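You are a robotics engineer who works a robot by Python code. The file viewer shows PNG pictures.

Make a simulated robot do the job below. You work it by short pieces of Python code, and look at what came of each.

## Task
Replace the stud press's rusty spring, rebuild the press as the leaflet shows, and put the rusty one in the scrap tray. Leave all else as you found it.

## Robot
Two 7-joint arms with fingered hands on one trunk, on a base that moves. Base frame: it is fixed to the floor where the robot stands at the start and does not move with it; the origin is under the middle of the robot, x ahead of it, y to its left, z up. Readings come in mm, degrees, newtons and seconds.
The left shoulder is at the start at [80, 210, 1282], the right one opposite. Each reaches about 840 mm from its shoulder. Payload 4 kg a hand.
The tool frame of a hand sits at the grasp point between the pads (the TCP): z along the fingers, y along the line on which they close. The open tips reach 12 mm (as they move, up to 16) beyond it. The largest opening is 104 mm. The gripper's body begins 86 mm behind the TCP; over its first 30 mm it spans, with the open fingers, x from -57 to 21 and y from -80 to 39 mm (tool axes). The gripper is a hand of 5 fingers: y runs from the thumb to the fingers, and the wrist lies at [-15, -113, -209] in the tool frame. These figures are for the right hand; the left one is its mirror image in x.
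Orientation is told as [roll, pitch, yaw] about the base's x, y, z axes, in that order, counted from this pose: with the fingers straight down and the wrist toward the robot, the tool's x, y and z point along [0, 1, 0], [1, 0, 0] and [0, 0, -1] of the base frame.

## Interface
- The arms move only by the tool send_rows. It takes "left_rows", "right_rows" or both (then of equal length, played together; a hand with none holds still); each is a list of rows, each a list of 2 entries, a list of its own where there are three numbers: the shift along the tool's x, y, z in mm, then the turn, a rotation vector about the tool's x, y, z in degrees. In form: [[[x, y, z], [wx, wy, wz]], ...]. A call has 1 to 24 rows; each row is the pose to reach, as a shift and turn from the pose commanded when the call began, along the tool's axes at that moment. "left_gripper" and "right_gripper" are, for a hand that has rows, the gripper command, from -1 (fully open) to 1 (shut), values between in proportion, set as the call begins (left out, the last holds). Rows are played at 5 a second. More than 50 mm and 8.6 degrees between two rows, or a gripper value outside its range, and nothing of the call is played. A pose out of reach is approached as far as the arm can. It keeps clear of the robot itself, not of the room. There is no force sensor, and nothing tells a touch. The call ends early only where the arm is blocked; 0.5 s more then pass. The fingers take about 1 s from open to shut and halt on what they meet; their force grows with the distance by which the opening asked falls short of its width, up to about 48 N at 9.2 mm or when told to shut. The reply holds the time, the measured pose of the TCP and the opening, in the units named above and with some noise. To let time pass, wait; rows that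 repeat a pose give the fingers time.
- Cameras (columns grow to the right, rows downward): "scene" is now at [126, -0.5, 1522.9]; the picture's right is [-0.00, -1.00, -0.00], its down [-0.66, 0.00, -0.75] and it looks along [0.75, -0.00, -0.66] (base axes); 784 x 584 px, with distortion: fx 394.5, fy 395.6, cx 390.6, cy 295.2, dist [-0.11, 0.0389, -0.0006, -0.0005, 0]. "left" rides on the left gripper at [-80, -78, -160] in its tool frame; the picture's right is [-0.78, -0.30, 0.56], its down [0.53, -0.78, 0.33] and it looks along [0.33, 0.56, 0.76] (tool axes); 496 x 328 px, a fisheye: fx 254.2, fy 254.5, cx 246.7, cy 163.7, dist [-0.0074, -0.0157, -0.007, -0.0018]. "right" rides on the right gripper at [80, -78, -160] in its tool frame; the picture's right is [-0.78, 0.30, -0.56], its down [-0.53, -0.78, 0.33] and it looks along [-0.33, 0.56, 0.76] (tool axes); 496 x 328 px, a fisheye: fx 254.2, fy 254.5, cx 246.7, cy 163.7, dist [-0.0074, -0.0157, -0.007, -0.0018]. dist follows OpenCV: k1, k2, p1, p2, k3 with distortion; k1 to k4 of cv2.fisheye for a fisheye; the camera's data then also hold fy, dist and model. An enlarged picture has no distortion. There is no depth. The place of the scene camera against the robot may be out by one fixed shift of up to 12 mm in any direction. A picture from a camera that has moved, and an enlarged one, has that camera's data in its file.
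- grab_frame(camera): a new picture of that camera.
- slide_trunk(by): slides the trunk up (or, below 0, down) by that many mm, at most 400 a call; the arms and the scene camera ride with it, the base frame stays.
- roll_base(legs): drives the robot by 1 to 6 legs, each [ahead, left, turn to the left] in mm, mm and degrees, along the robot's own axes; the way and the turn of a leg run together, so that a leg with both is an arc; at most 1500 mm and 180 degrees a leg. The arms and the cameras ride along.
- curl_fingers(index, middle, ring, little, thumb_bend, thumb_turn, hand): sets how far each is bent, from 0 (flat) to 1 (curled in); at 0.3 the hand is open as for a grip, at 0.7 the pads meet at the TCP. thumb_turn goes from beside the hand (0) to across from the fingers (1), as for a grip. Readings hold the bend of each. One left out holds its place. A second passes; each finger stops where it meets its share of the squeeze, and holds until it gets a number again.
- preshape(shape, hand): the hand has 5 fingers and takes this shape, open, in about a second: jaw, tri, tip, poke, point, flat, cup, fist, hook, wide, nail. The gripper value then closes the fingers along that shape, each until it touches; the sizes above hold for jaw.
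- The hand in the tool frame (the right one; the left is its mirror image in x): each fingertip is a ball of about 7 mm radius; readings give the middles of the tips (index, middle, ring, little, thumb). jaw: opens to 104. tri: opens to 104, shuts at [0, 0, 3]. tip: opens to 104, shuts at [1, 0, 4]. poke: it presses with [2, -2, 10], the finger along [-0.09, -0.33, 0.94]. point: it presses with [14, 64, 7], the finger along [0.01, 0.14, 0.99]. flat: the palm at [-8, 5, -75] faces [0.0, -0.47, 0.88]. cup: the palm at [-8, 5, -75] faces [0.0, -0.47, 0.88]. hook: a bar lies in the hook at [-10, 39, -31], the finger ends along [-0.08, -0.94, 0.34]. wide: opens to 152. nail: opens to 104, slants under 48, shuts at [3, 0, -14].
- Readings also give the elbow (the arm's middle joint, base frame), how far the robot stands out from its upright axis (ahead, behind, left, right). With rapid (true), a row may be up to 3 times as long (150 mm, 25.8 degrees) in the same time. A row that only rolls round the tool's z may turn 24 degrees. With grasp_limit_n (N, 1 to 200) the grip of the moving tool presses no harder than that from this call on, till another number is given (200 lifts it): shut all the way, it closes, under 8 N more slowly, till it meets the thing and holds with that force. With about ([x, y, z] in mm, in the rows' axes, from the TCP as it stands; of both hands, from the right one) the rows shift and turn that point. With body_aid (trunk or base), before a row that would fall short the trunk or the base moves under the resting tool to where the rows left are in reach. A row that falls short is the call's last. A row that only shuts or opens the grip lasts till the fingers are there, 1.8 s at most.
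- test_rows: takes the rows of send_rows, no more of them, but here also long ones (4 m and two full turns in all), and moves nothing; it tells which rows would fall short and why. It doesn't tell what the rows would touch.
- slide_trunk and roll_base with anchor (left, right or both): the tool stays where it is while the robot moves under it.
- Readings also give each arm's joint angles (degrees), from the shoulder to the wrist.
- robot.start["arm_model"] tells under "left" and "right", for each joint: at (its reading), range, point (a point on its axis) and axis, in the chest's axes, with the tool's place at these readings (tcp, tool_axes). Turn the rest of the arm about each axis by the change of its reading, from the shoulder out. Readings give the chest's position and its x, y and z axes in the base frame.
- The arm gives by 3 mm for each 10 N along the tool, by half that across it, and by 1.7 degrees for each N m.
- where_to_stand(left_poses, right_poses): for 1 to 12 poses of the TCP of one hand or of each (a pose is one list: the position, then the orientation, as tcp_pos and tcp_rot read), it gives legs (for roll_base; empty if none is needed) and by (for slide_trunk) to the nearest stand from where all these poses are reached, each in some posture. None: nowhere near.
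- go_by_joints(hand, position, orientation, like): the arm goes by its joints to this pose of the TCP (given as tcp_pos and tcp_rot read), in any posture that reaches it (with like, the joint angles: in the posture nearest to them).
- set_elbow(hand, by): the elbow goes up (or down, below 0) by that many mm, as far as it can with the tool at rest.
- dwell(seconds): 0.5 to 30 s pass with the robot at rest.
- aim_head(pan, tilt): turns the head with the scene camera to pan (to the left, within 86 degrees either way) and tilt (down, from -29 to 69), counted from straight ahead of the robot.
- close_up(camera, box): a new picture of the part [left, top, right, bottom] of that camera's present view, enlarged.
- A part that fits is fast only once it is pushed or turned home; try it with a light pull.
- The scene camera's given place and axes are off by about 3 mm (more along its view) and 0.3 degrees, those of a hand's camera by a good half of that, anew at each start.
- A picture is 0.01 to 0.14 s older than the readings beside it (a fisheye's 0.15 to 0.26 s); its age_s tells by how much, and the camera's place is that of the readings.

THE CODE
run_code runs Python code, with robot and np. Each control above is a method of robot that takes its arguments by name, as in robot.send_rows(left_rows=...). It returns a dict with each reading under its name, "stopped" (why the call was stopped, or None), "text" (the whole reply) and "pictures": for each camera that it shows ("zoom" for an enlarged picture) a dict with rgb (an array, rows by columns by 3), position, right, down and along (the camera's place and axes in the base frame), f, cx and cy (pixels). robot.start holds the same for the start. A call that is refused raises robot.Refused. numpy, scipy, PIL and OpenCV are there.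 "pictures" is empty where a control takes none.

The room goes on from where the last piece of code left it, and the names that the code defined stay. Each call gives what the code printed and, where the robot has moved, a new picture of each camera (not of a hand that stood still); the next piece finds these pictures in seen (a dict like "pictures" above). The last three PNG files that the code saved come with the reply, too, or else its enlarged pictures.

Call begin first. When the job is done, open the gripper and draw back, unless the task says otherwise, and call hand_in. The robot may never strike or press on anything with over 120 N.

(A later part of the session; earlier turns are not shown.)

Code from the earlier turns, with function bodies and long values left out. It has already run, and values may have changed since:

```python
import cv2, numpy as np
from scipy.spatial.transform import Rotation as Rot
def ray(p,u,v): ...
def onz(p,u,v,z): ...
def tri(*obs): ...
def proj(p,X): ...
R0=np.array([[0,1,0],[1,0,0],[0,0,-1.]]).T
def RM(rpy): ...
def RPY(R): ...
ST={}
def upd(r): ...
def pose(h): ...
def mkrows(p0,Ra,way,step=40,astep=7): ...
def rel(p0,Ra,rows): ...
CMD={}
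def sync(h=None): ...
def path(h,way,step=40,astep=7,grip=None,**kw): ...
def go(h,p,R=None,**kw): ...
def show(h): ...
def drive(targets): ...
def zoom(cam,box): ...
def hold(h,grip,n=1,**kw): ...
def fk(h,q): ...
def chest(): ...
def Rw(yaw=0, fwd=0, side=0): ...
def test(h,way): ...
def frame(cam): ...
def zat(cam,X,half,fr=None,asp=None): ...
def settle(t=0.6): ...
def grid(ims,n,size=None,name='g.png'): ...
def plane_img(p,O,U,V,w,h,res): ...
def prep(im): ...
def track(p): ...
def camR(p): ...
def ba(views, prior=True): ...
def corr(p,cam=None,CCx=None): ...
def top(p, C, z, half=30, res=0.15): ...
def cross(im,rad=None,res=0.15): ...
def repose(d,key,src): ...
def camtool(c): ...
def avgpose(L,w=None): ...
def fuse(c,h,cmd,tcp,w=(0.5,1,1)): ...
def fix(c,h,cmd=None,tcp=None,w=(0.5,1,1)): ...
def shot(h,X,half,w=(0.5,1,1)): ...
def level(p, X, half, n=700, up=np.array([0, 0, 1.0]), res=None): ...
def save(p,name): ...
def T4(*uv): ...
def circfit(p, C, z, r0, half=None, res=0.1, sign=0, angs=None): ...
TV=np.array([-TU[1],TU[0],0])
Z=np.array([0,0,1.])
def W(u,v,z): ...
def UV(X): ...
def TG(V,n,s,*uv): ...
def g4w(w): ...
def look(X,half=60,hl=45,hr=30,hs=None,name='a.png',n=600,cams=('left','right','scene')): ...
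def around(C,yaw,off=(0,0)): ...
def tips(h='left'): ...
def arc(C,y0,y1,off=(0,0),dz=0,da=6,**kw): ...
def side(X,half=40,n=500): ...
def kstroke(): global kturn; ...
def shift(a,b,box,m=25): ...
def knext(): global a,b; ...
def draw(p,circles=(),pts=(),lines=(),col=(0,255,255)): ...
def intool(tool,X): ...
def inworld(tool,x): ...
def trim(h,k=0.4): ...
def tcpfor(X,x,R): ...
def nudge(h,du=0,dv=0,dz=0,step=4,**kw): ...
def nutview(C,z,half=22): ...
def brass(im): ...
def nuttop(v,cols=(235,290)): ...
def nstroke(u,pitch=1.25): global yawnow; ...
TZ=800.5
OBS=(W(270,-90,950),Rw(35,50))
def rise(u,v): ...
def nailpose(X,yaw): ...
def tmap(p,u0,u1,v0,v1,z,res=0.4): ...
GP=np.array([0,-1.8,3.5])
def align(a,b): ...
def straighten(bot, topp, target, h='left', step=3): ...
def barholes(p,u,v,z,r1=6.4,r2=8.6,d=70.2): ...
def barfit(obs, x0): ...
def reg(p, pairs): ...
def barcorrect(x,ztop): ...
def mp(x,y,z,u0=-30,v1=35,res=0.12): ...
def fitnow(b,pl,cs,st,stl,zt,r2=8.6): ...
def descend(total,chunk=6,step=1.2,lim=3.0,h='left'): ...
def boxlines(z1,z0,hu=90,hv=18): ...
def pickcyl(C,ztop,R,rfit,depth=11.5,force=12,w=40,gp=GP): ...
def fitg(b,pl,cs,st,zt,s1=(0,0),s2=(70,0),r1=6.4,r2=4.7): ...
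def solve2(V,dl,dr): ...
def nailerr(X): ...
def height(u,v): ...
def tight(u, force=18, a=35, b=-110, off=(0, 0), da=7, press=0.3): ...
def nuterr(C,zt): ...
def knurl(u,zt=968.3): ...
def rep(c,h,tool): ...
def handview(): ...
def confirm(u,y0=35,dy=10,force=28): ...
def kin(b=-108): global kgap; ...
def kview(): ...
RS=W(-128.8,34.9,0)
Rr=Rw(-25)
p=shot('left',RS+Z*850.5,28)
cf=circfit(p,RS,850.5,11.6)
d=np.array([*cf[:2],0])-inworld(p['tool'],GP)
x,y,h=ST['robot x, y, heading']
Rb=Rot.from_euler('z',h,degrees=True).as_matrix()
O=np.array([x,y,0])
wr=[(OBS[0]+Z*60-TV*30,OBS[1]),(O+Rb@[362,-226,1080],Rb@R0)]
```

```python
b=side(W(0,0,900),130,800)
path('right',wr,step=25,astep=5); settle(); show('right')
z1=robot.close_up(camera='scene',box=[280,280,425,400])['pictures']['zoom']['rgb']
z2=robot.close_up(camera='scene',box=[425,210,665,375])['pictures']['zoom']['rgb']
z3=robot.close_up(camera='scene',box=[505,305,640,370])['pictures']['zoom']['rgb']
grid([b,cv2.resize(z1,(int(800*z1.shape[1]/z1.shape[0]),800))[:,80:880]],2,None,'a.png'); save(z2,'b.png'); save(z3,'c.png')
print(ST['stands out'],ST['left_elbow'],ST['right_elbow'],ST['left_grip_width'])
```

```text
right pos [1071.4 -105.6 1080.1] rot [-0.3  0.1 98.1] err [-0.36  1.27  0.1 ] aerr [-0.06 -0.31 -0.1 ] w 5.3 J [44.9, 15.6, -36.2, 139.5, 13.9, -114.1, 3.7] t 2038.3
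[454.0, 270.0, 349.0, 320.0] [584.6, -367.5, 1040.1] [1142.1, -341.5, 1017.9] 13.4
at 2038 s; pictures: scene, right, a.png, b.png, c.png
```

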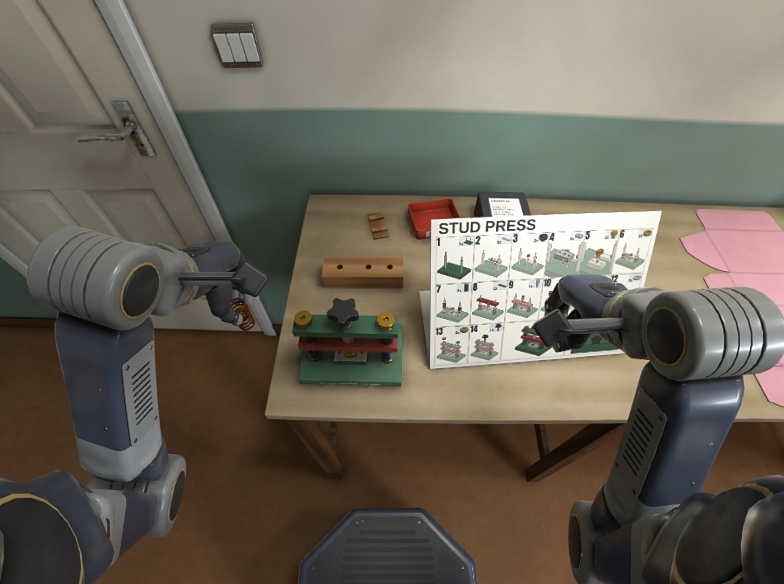

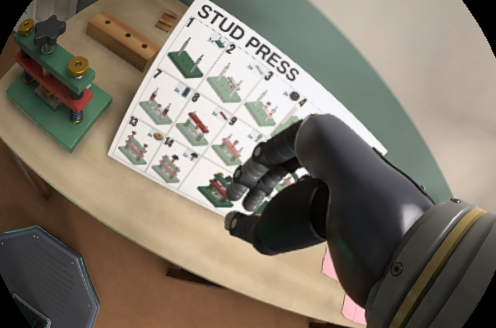

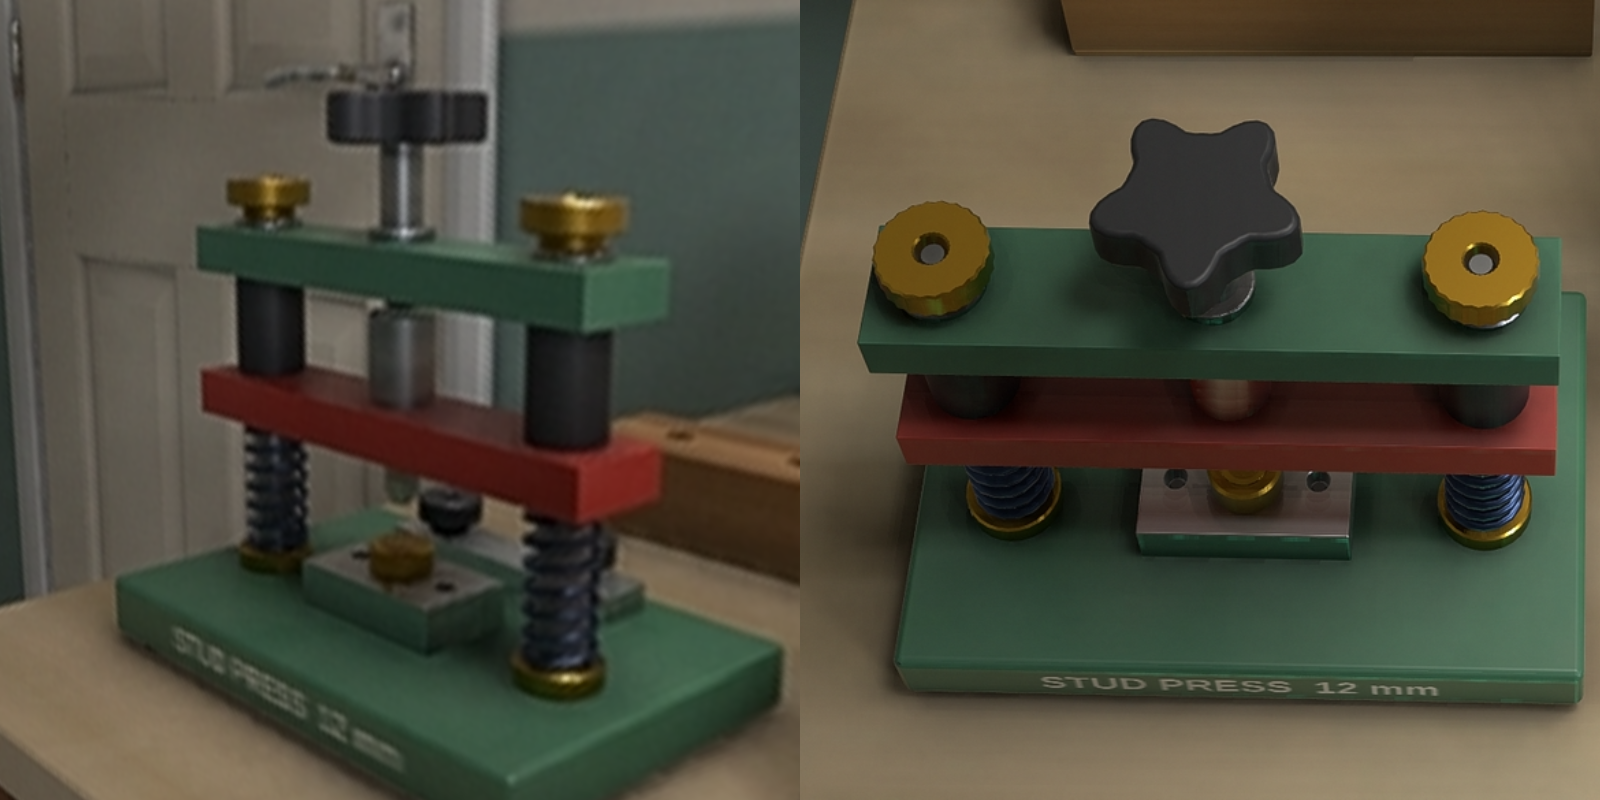

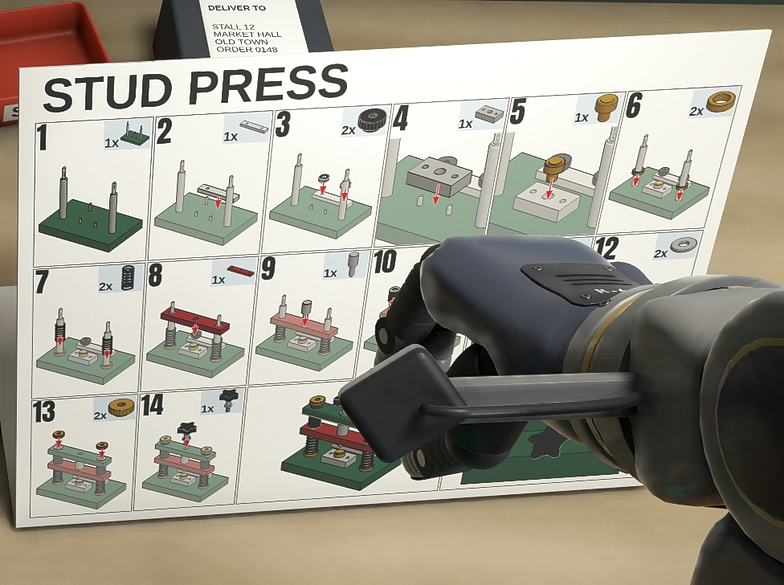

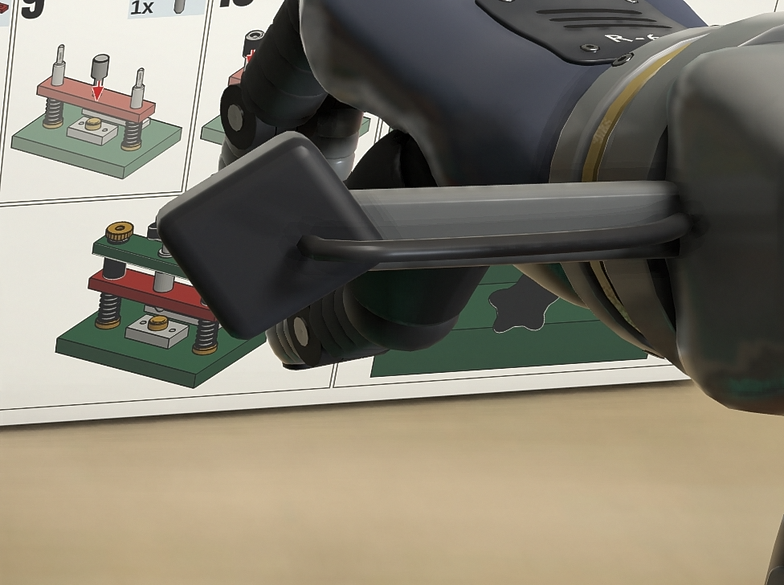

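```python
h=ST['robot x, y, heading'][2]
r=drive([(915,-610,h),(350,-670,h)]); print(r['stopped'],ST['left_grip_width'])
x,y,h=ST['robot x, y, heading']
r=drive([(x,y,52)]); print(r['stopped'],ST['left_grip_width'])
```

```text
[347.3, -671.2, 98.2]
None 13.8
[344.7, -670.1, 51.8]
None 13.8
at 2045 s; pictures: scene, right, left
```

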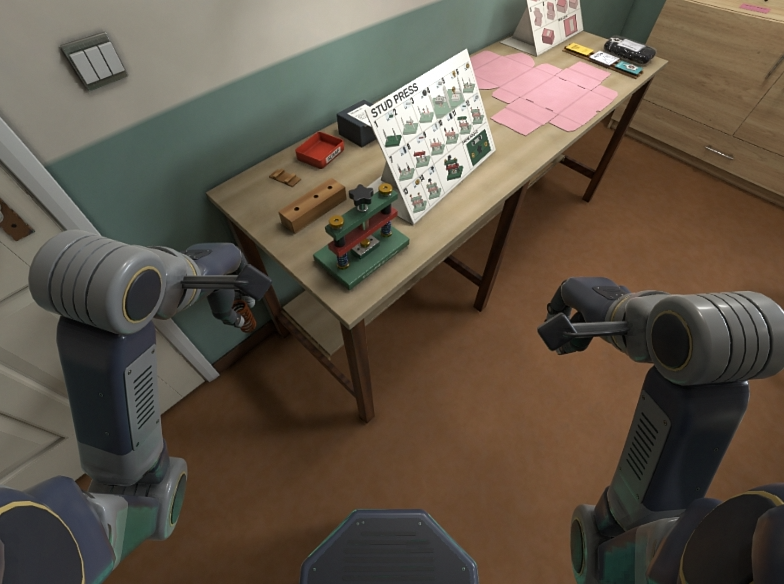

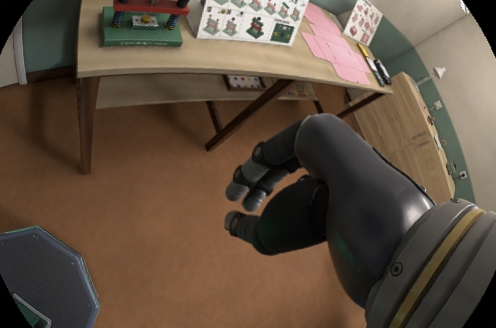

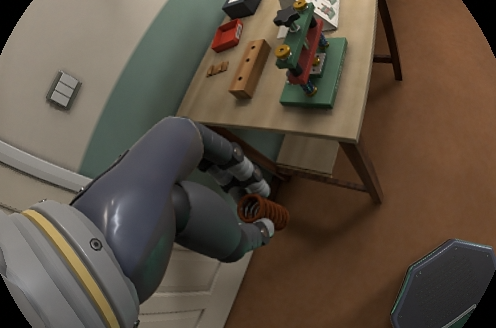

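```python
x,y,h=ST['robot x, y, heading']
r=drive([(x,y,7.3)]); print(r['stopped'])
h=ST['robot x, y, heading'][2]
A=W(-640,50,0); B=W(-505,50,0)
r=drive([(A[0],A[1],h),(B[0],B[1],h)]); print(r['stopped'],ST['left_grip_width']); settle(); sync(); trim('left',1); trim('right',1)
print(UV([*ST['robot x, y, heading'][:2],0]))
TRAY=W(183,400,0); Rt=Rw(-77)
print(test('left',[(W(20,330,1080),Rt),(tcpfor(TRAY+Z*930,GP,Rt),Rt),(tcpfor(TRAY+Z*842,GP,Rt),Rt)]))
```

```text
[345.2, -671.0, 7.6]
None
[254.5, -68.1, 7.3]
None 14.8
[-504.49   48.8     0.  ]
every row is in reach
left fingertips at the last pose, as now bent (base frame): [[908.0, 363.0, 843.0], [902.0, 380.0, 843.0], [880.0, 389.0, 912.0], [876.0, 400.0, 916.0], [876.0, 361.0, 844.0]]
at 2053 s; pictures: scene, right, left
```

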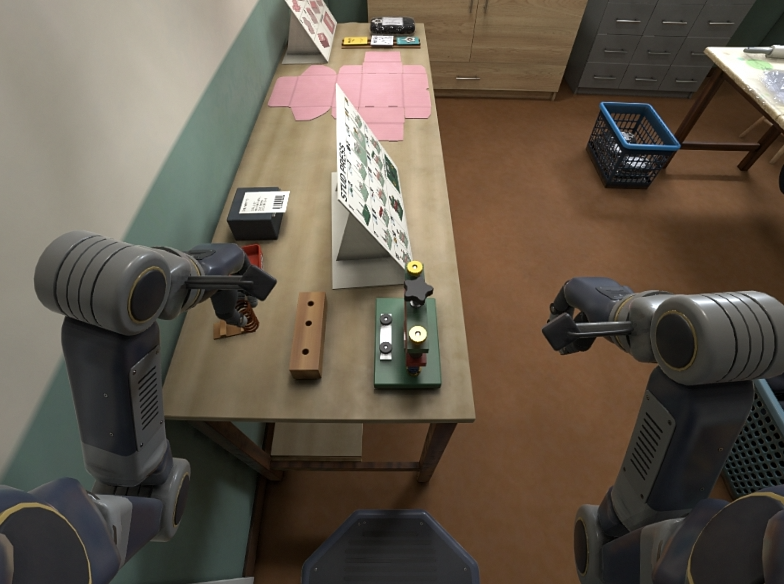

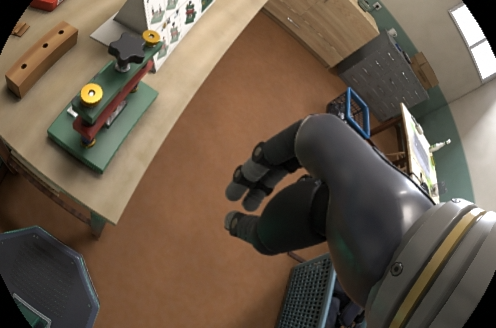

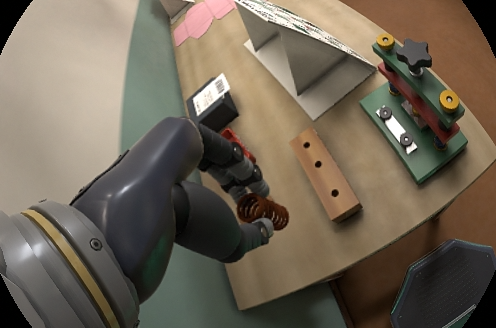

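```python
path('left',[(W(20,330,1060),Rt)],step=15,astep=4); print(UV(ST['left_elbow']),ST['stands out'])
path('left',[(W(140,385,980),Rt)],step=12); print(UV(ST['left_elbow']),ST['stands out'])
path('left',[(tcpfor(TRAY+Z*920,GP,Rt),Rt)],step=10); settle(); trim('left'); print(UV(ST['left_elbow']),ST['stands out']); show('left'); print(tips())
V=look(TRAY+Z*850,90,cams=('left','right','scene'))
pt=shot('left',TRAY+Z*830,75); save(tmap(pt,80,300,320,500,831,0.3),'b.png')
```

```text
[-300.06  359.44 1057.1 ] [575.0, 270.0, 371.0, 319.0]
[-256.75  370.12 1088.4 ] [695.0, 270.0, 404.0, 318.0]
[-232.45  363.08 1106.8 ] [740.0, 270.0, 420.0, 318.0]
left pos [892.2 366.6 924. ] rot [ 0.  -0.1 20.1] err [-1.01 -1.27  0.23] aerr [-0.01 -0.05 -0.12] w 14.2 J [26.6, 50.4, -29.2, 45.3, 17.1, -54.7, 8.2] t 2061.6
[[-9.3, 11.9, 4.7], [9.5, 12.6, 3.1], [-0.5, -18.7, 3.6]]
at 2062 s; pictures: scene, left, a.png, b.png
```

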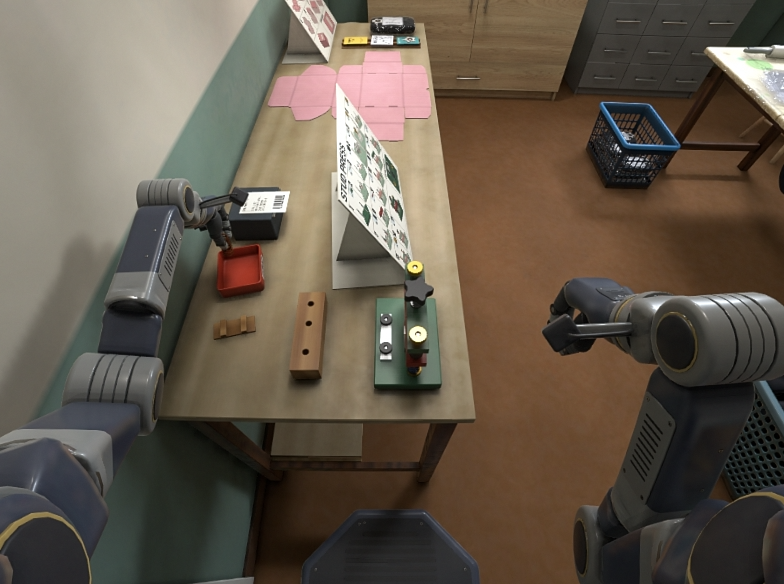

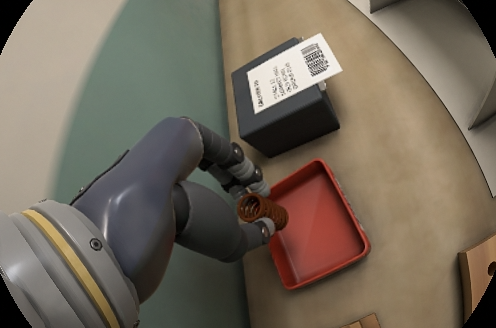

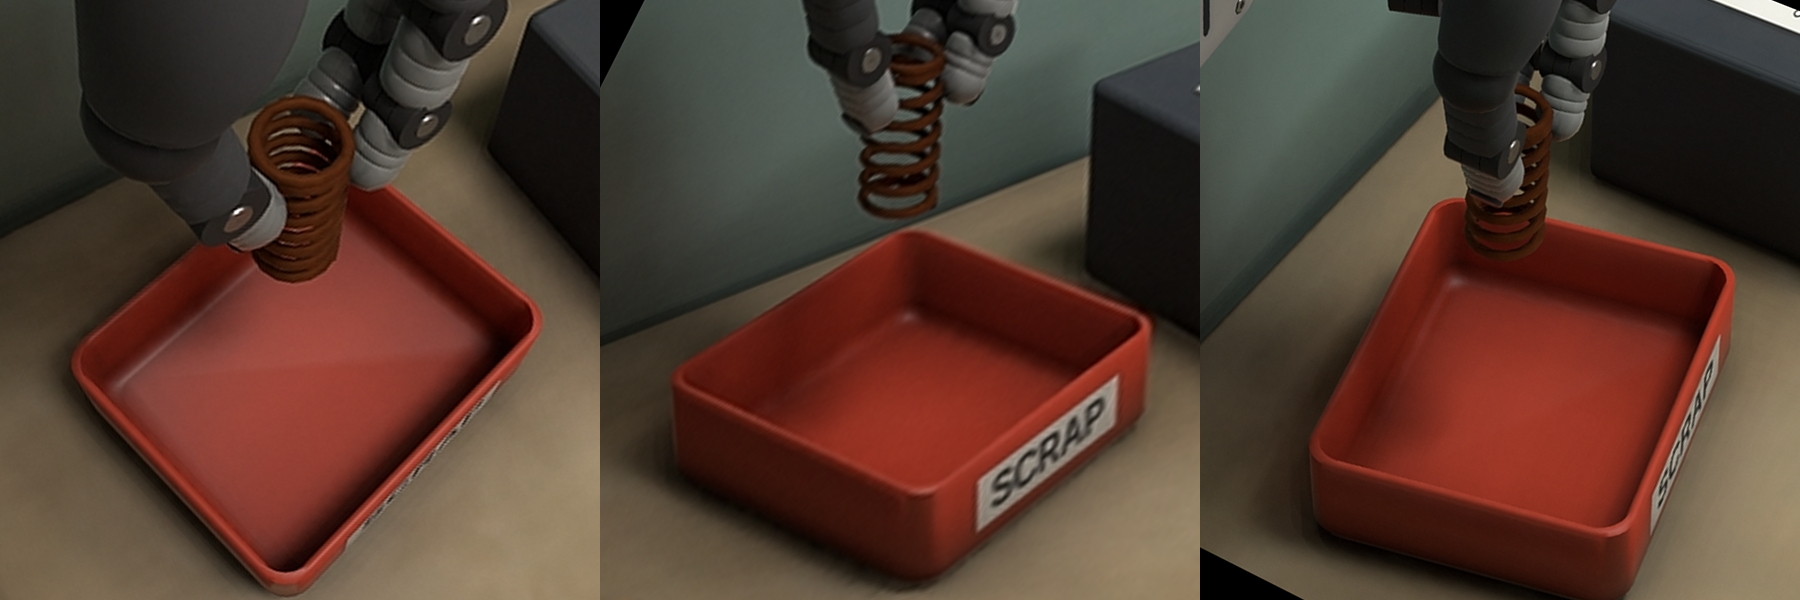

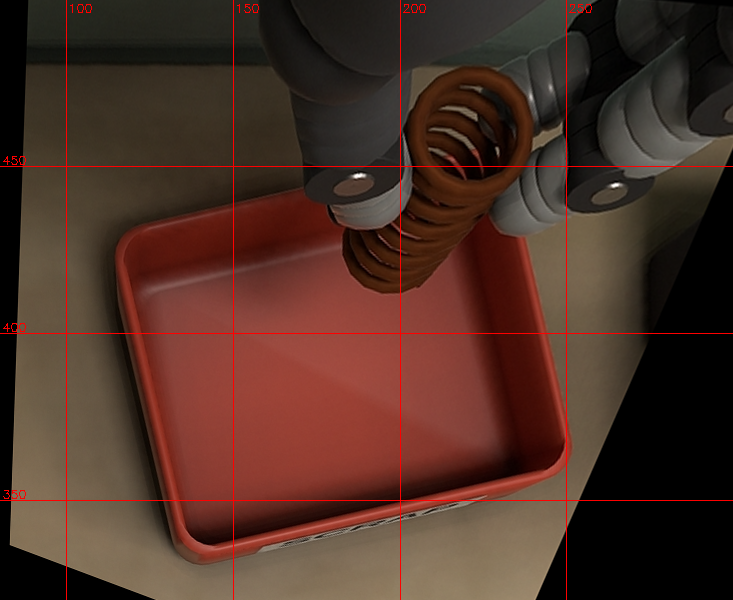

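```python
nudge('left',du=-4,dv=-4,dz=-73,step=7); settle(); show('left'); print(UV(ST['left_elbow']),ST['stands out'])
V=look(W(179,396,825),55,cams=('left','right','scene'))
```

```text
left pos [889.5 362.9 850.6] rot [ 0.  -0.1 20.1] err [-0.25 -0.49 -0.17] aerr [-0.01 -0.05 -0.12] w 14.3 J [23.8, 48.3, -28.7, 33.9, 16.8, -42.0, 7.4] t 2064.7
[-232.64  349.8  1100.5 ] [735.0, 270.0, 416.0, 318.0]
at 2065 s; pictures: scene, left, a.png
```

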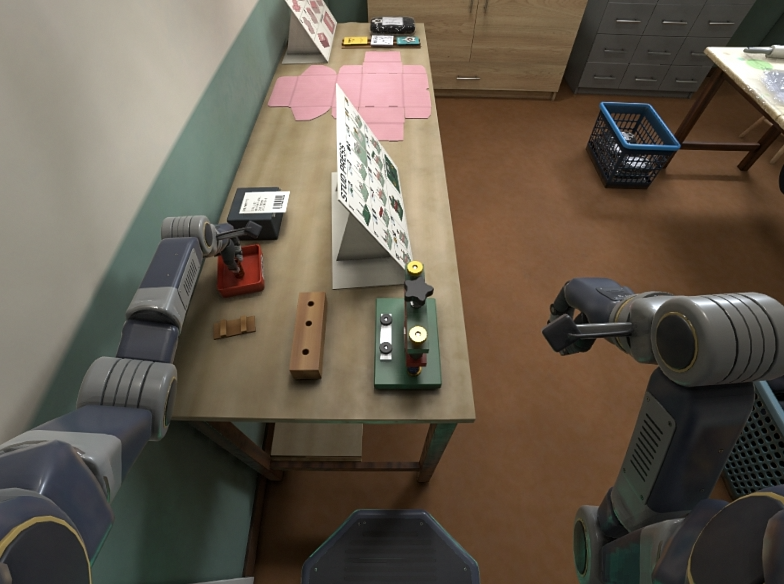

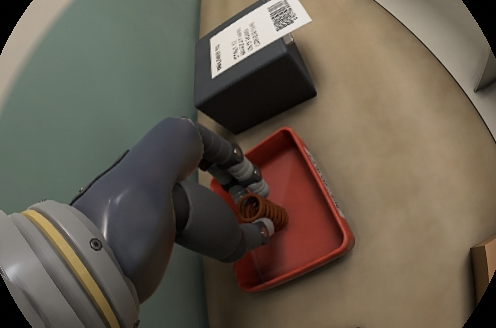

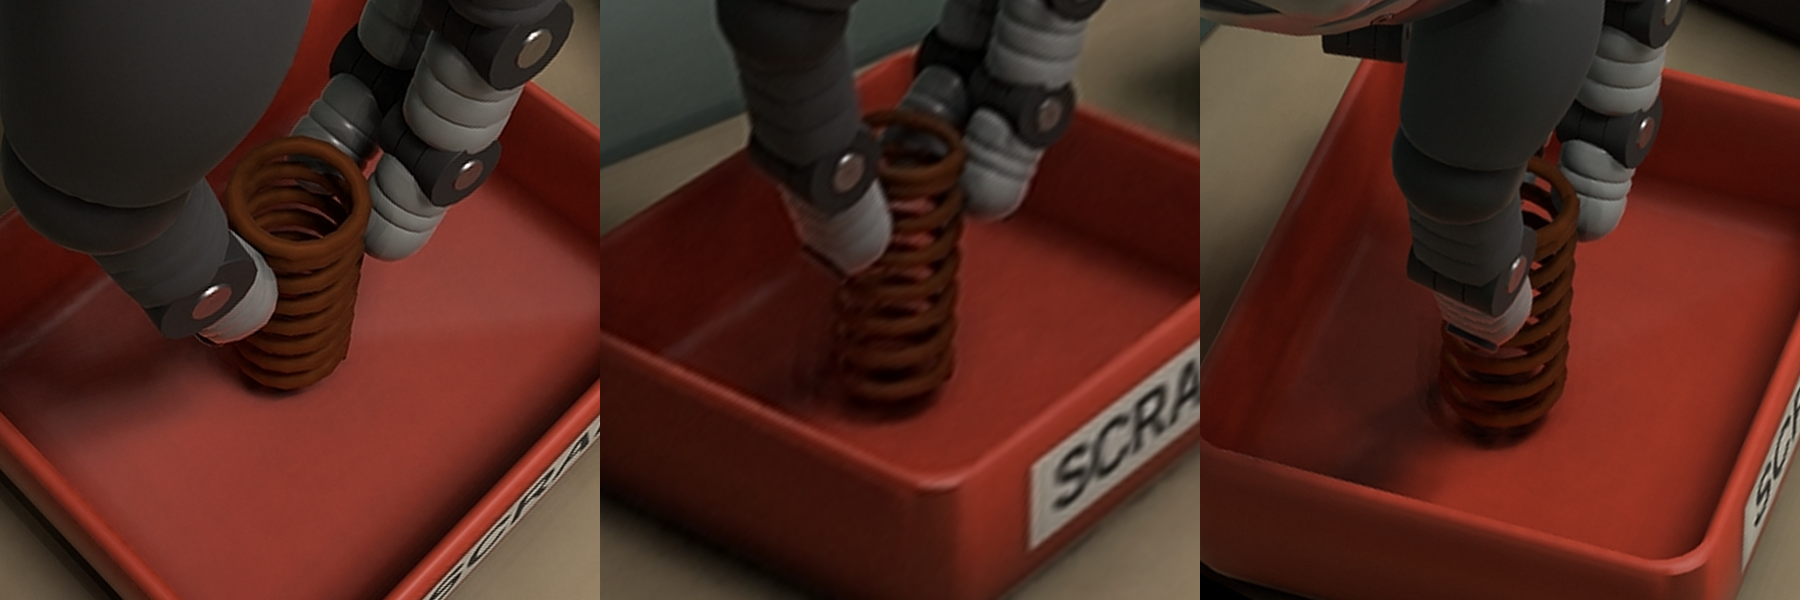

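```python
for i in range(3):
    nudge('left',dz=-1.8,step=1); settle(0.5); show('left')
V=look(W(179,396,825),45,cams=('left','right','scene'))
```

```text
left pos [889.7 363.2 849.8] rot [ 0.  -0.1 20.1] err [-0.05 -0.19  0.83] aerr [-0.01 -0.05 -0.12] w 14.3 J [23.6, 48.4, -28.6, 33.1, 16.9, -41.5, 7.2] t 2066.1
left pos [890.8 362.8 848.1] rot [ 0.  -0.1 20.1] err [ 1.05 -0.59  0.93] aerr [-0.01 -0.05 -0.12] w 14.3 J [23.5, 48.6, -28.6, 32.7, 17.0, -41.2, 7.1] t 2067.1
left pos [890.6 363.6 846.7] rot [ 0.  -0.2 20.1] err [0.85 0.21 1.33] aerr [ 0.03 -0.14 -0.12] w 14.4 J [23.5, 48.6, -28.6, 32.5, 17.1, -41.0, 7.1] t 2068.5
at 2068 s; pictures: scene, left, a.png
```

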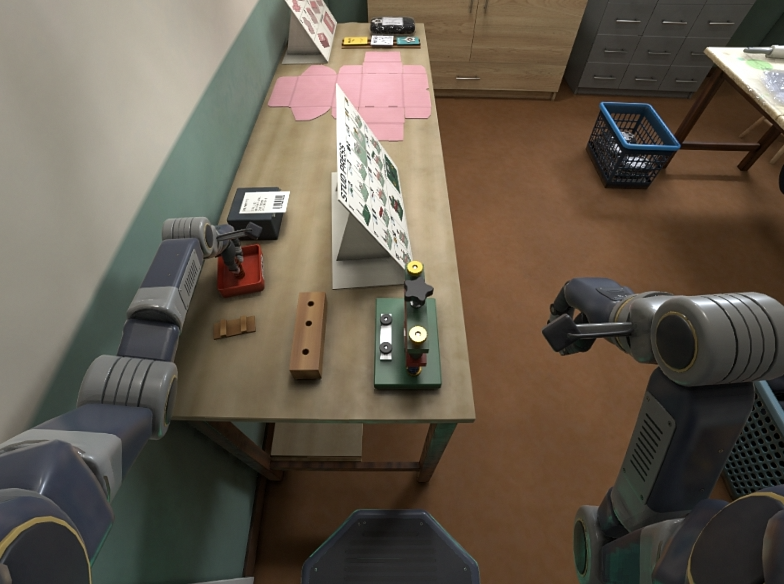

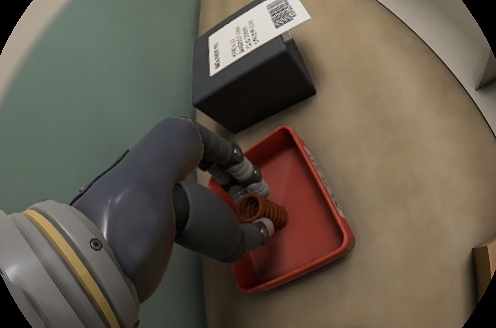

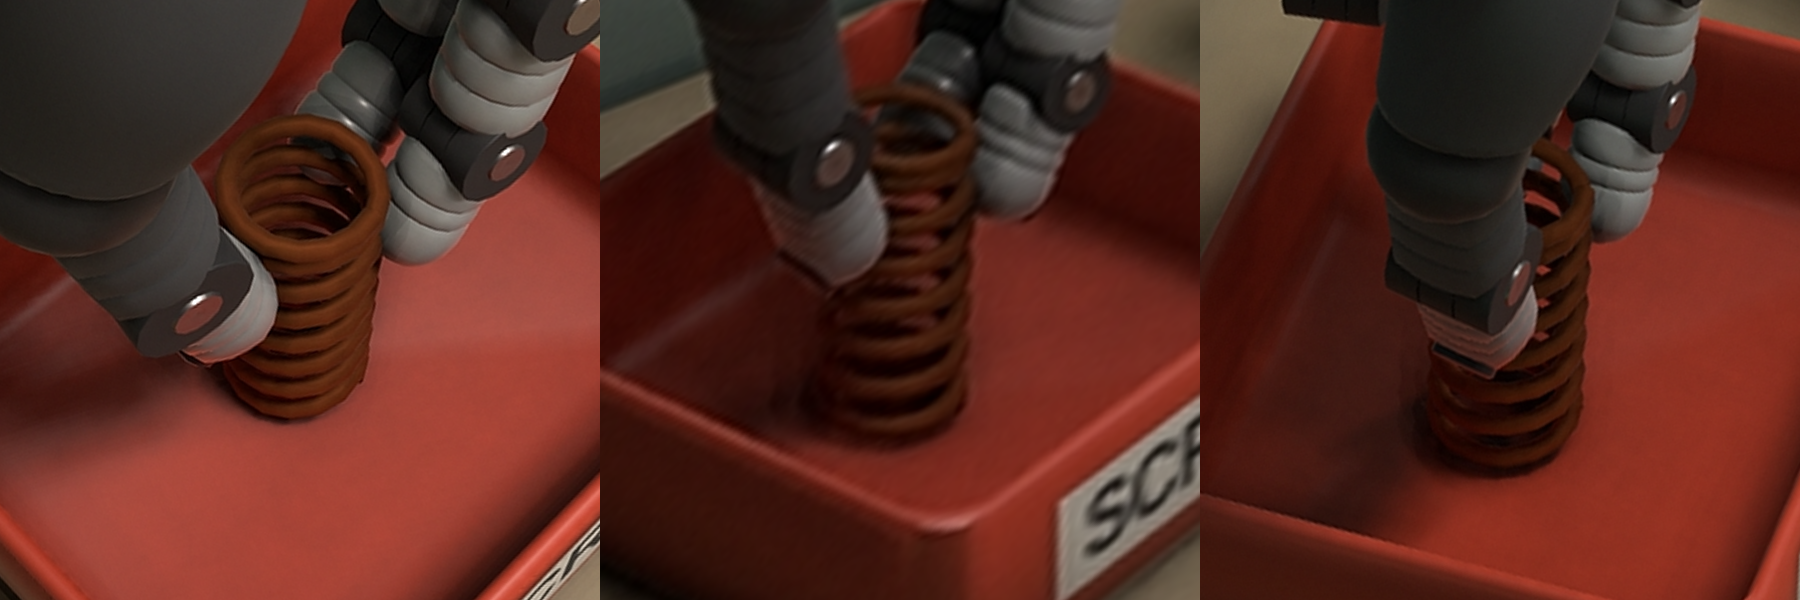

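```python
nudge('left',dz=-1.2,step=1); settle(0.5); show('left')
hold('left',1,3,grasp_limit_n=3)
hold('left',g4w(24),3); hold('left',g4w(42),3); settle(1)
V0=look(W(179,396,825),45,cams=('left','right','scene'),n=500)
nudge('left',dz=70,step=7); settle(1)
V=look(W(179,396,825),75,cams=('left','right','scene'),n=500)
grid(V0+V,3,None,'a.png')
```

```text
left pos [891.2 364.1 847.6] rot [ 0.1 -0.3 20.1] err [1.45 0.71 3.43] aerr [ 0.15 -0.2  -0.12] w 13.8 J [23.3, 48.8, -28.5, 32.0, 17.1, -40.6, 7.0] t 2069.7
at 2078 s; pictures: scene, left, a.png
```

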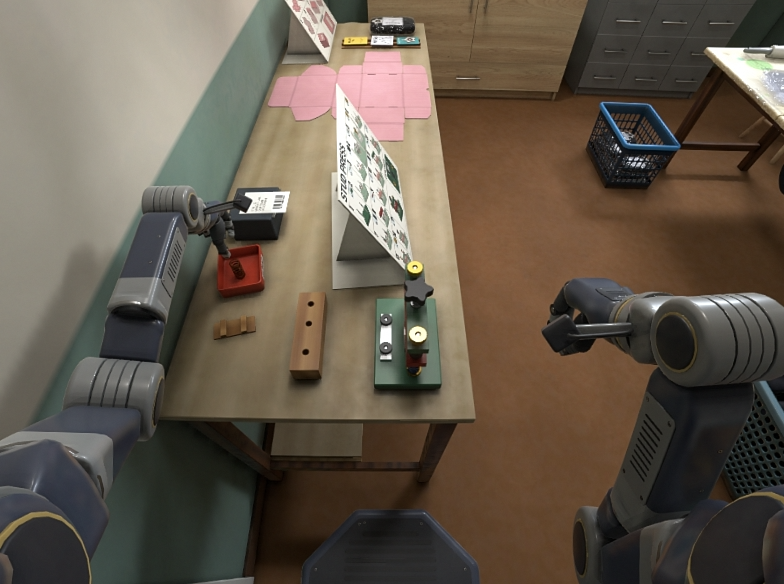

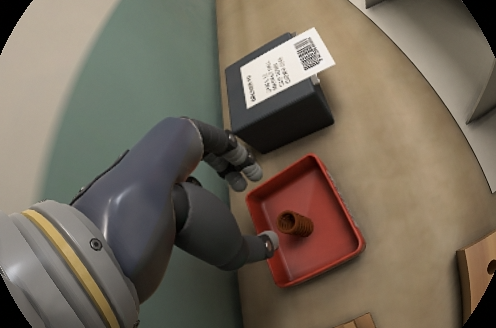

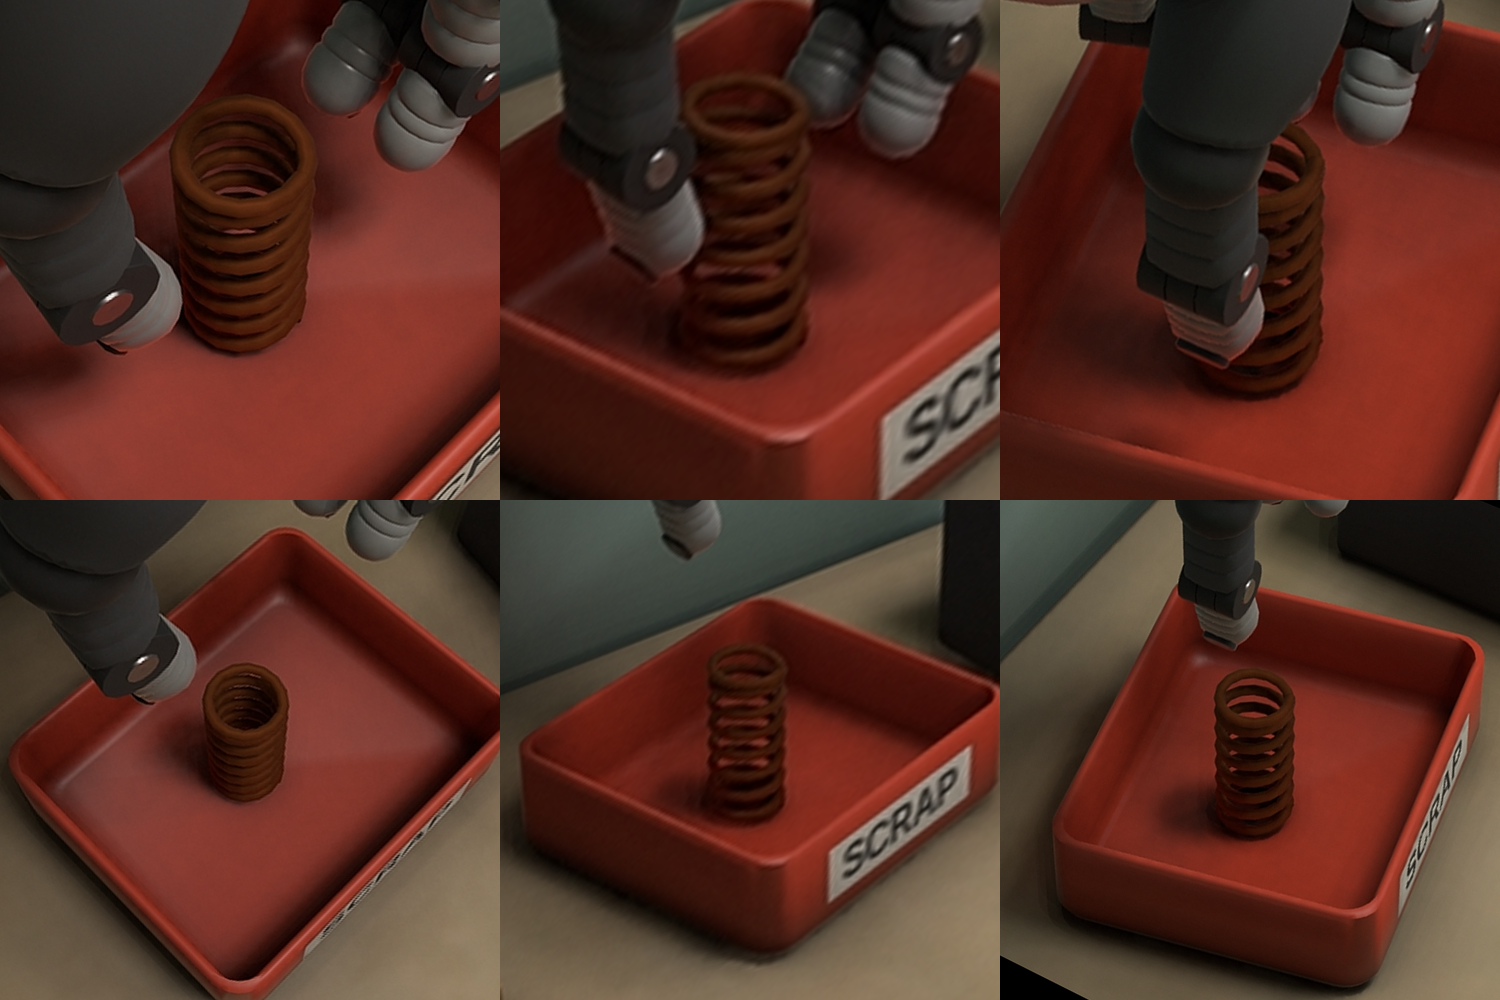

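```python
x,y,h=ST['robot x, y, heading']; Rb=Rot.from_euler('z',h,degrees=True).as_matrix(); O=np.array([x,y,0])
path('left',[(W(140,380,1000),Rt),(W(20,320,1070),Rt),(O+Rb@[380,215,1095],Rb@R0)],step=20,astep=4)
hold('left',-1,4); hold('right',-1,4); print(ST['stands out'])
A=W(-740,60,0)
r=drive([(A[0],A[1],h)]); print(r['stopped'])
x,y,h=ST['robot x, y, heading']; r=drive([(x,y,0)]); print(r['stopped'],ST['stands out'])
s0=robot.start['pictures']['scene']; print(s0['position'],s0['along'])
tl=np.degrees(np.arcsin(-s0['along'][2])); upd(robot.aim_head(pan=0,tilt=float(tl))); settle(2)
s1=frame('scene')
grid([tmap(s0,-200,700,-160,520,TZ,1.0),tmap(s1,-200,700,-160,520,TZ,1.0)],2,None,'a.png'); grid([s0['rgb'],s1['rgb']],2,None,'b.png')
```

```text
[456.0, 270.0, 382.0, 319.0]
[17.9, -83.8, 6.8]
None
[18.1, -84.7, 0.3]
None [456.0, 270.0, 382.0, 318.0]
[ 126.    -0.5 1522.9] [ 0.75 -0.   -0.66]
at 2099 s; pictures: scene, right, left, a.png, b.png
```

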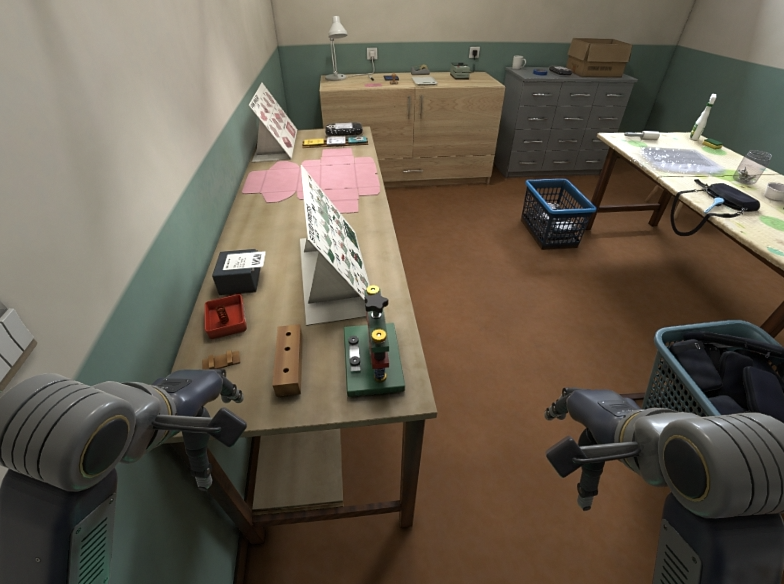

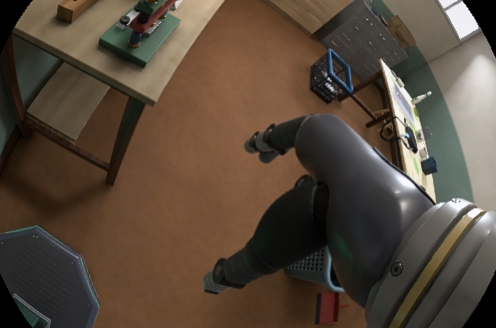

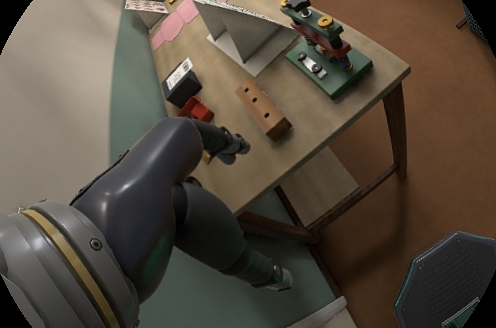

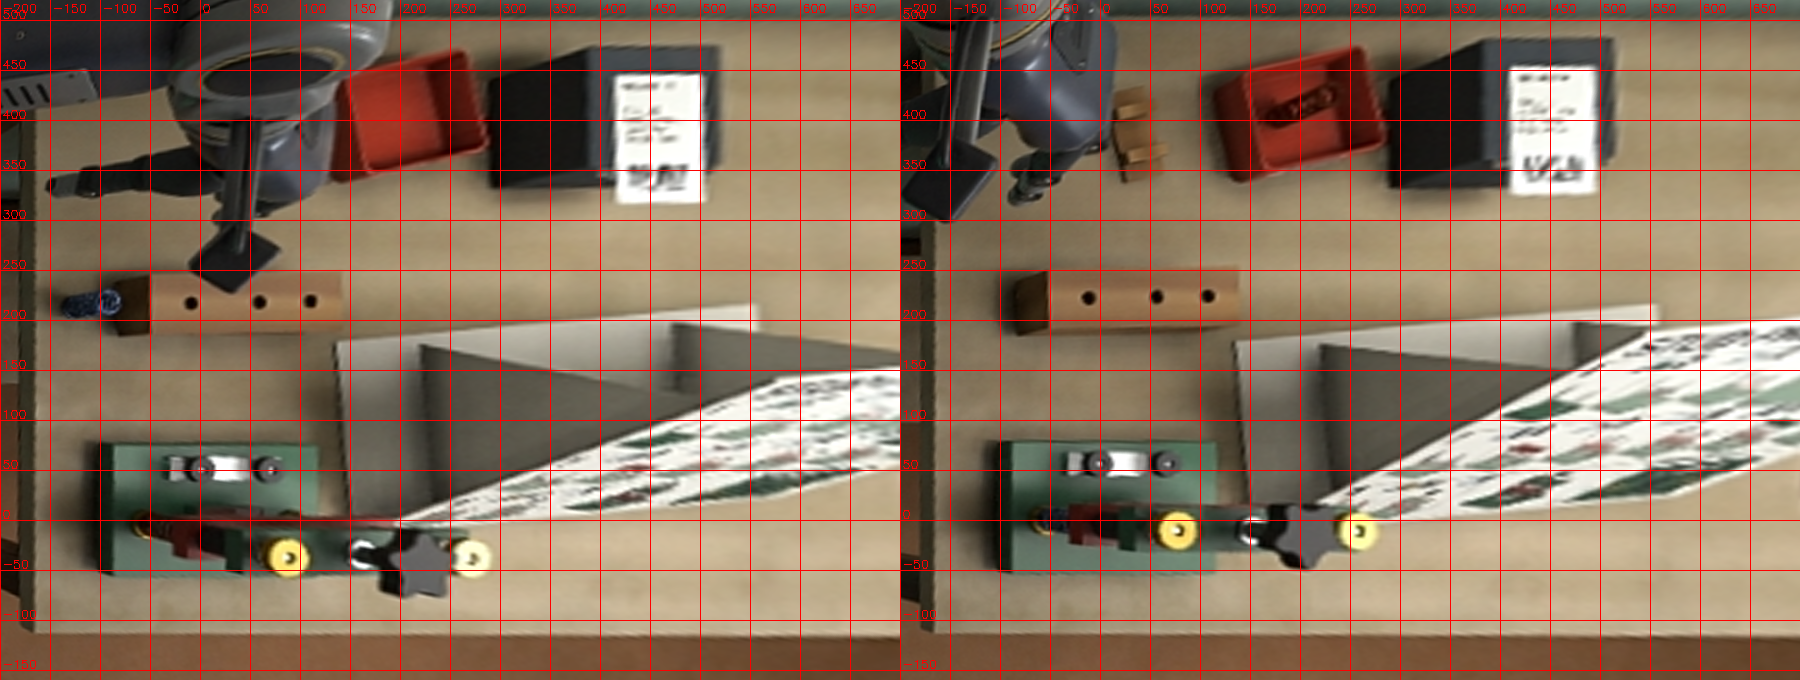

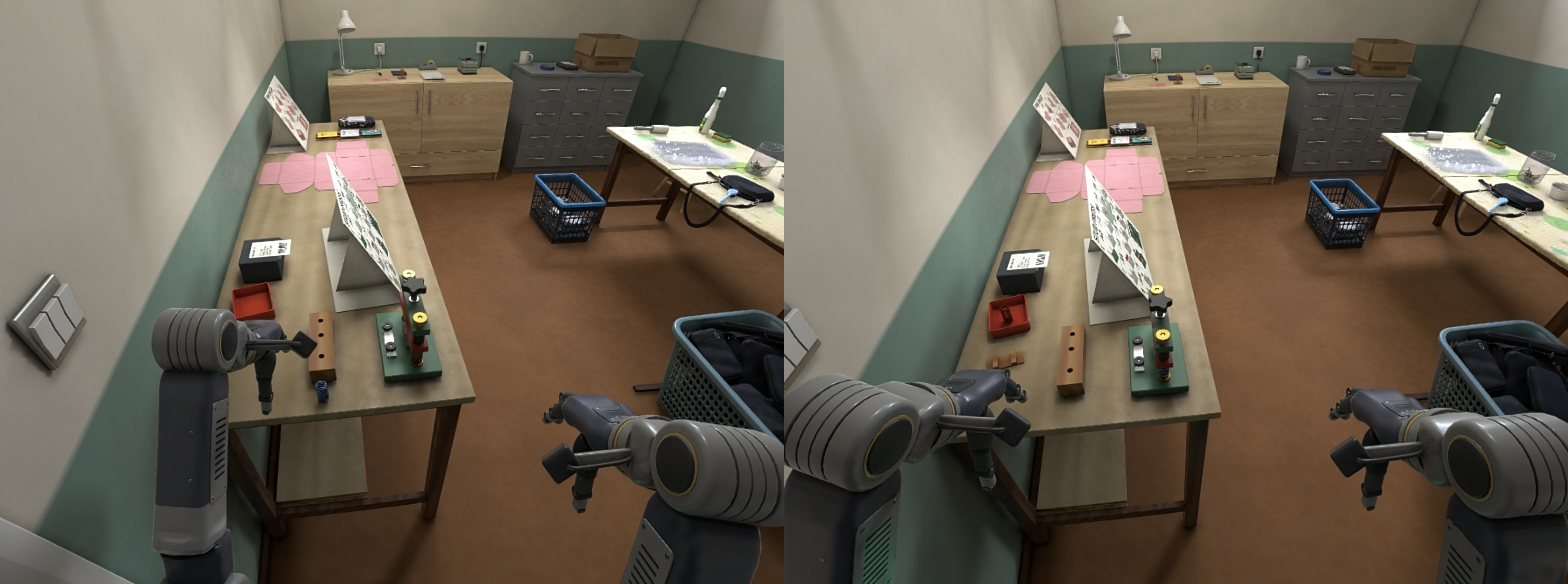

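```python
settle(3)
V1=look(W(0,0,900),135,cams=('scene','left','right'),n=600)
V2=look(W(182,396,825),85,cams=('scene',),n=600)
grid(V1+V2,2,None,'a.png'); print(ST['left_grip_width'],ST['right_grip_width'])
```

```text
97.7 102.8
at 2109 s; pictures: scene, a.png
```

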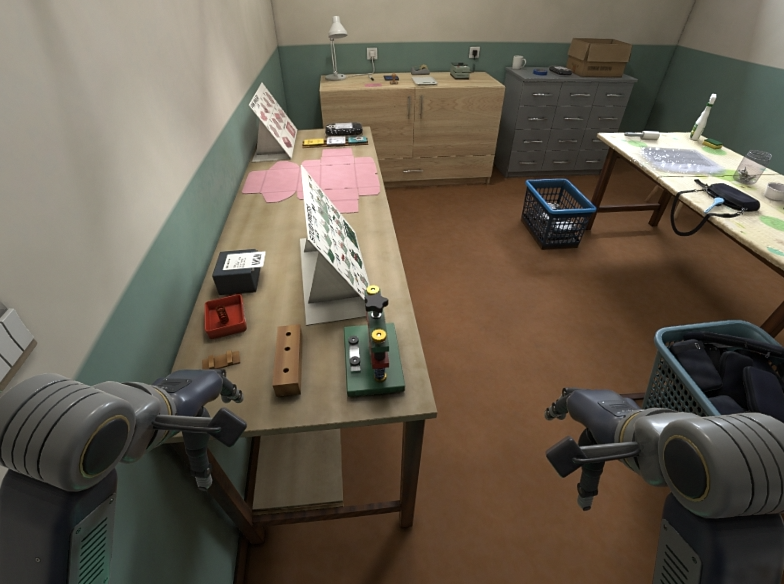

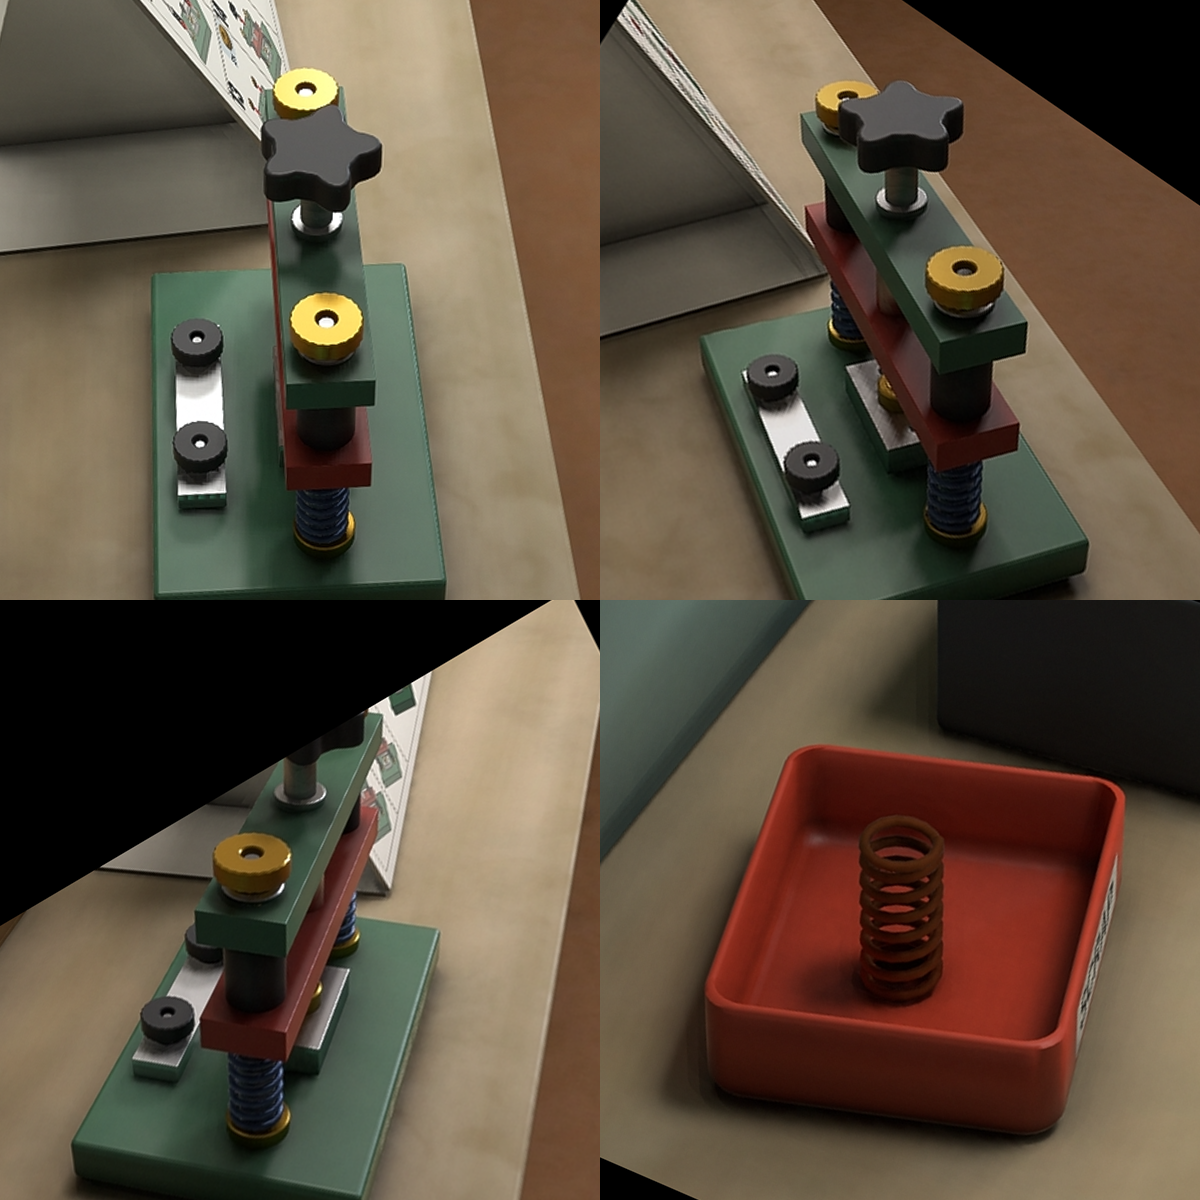

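Request:
hand_in()

```text
Handed in.
```

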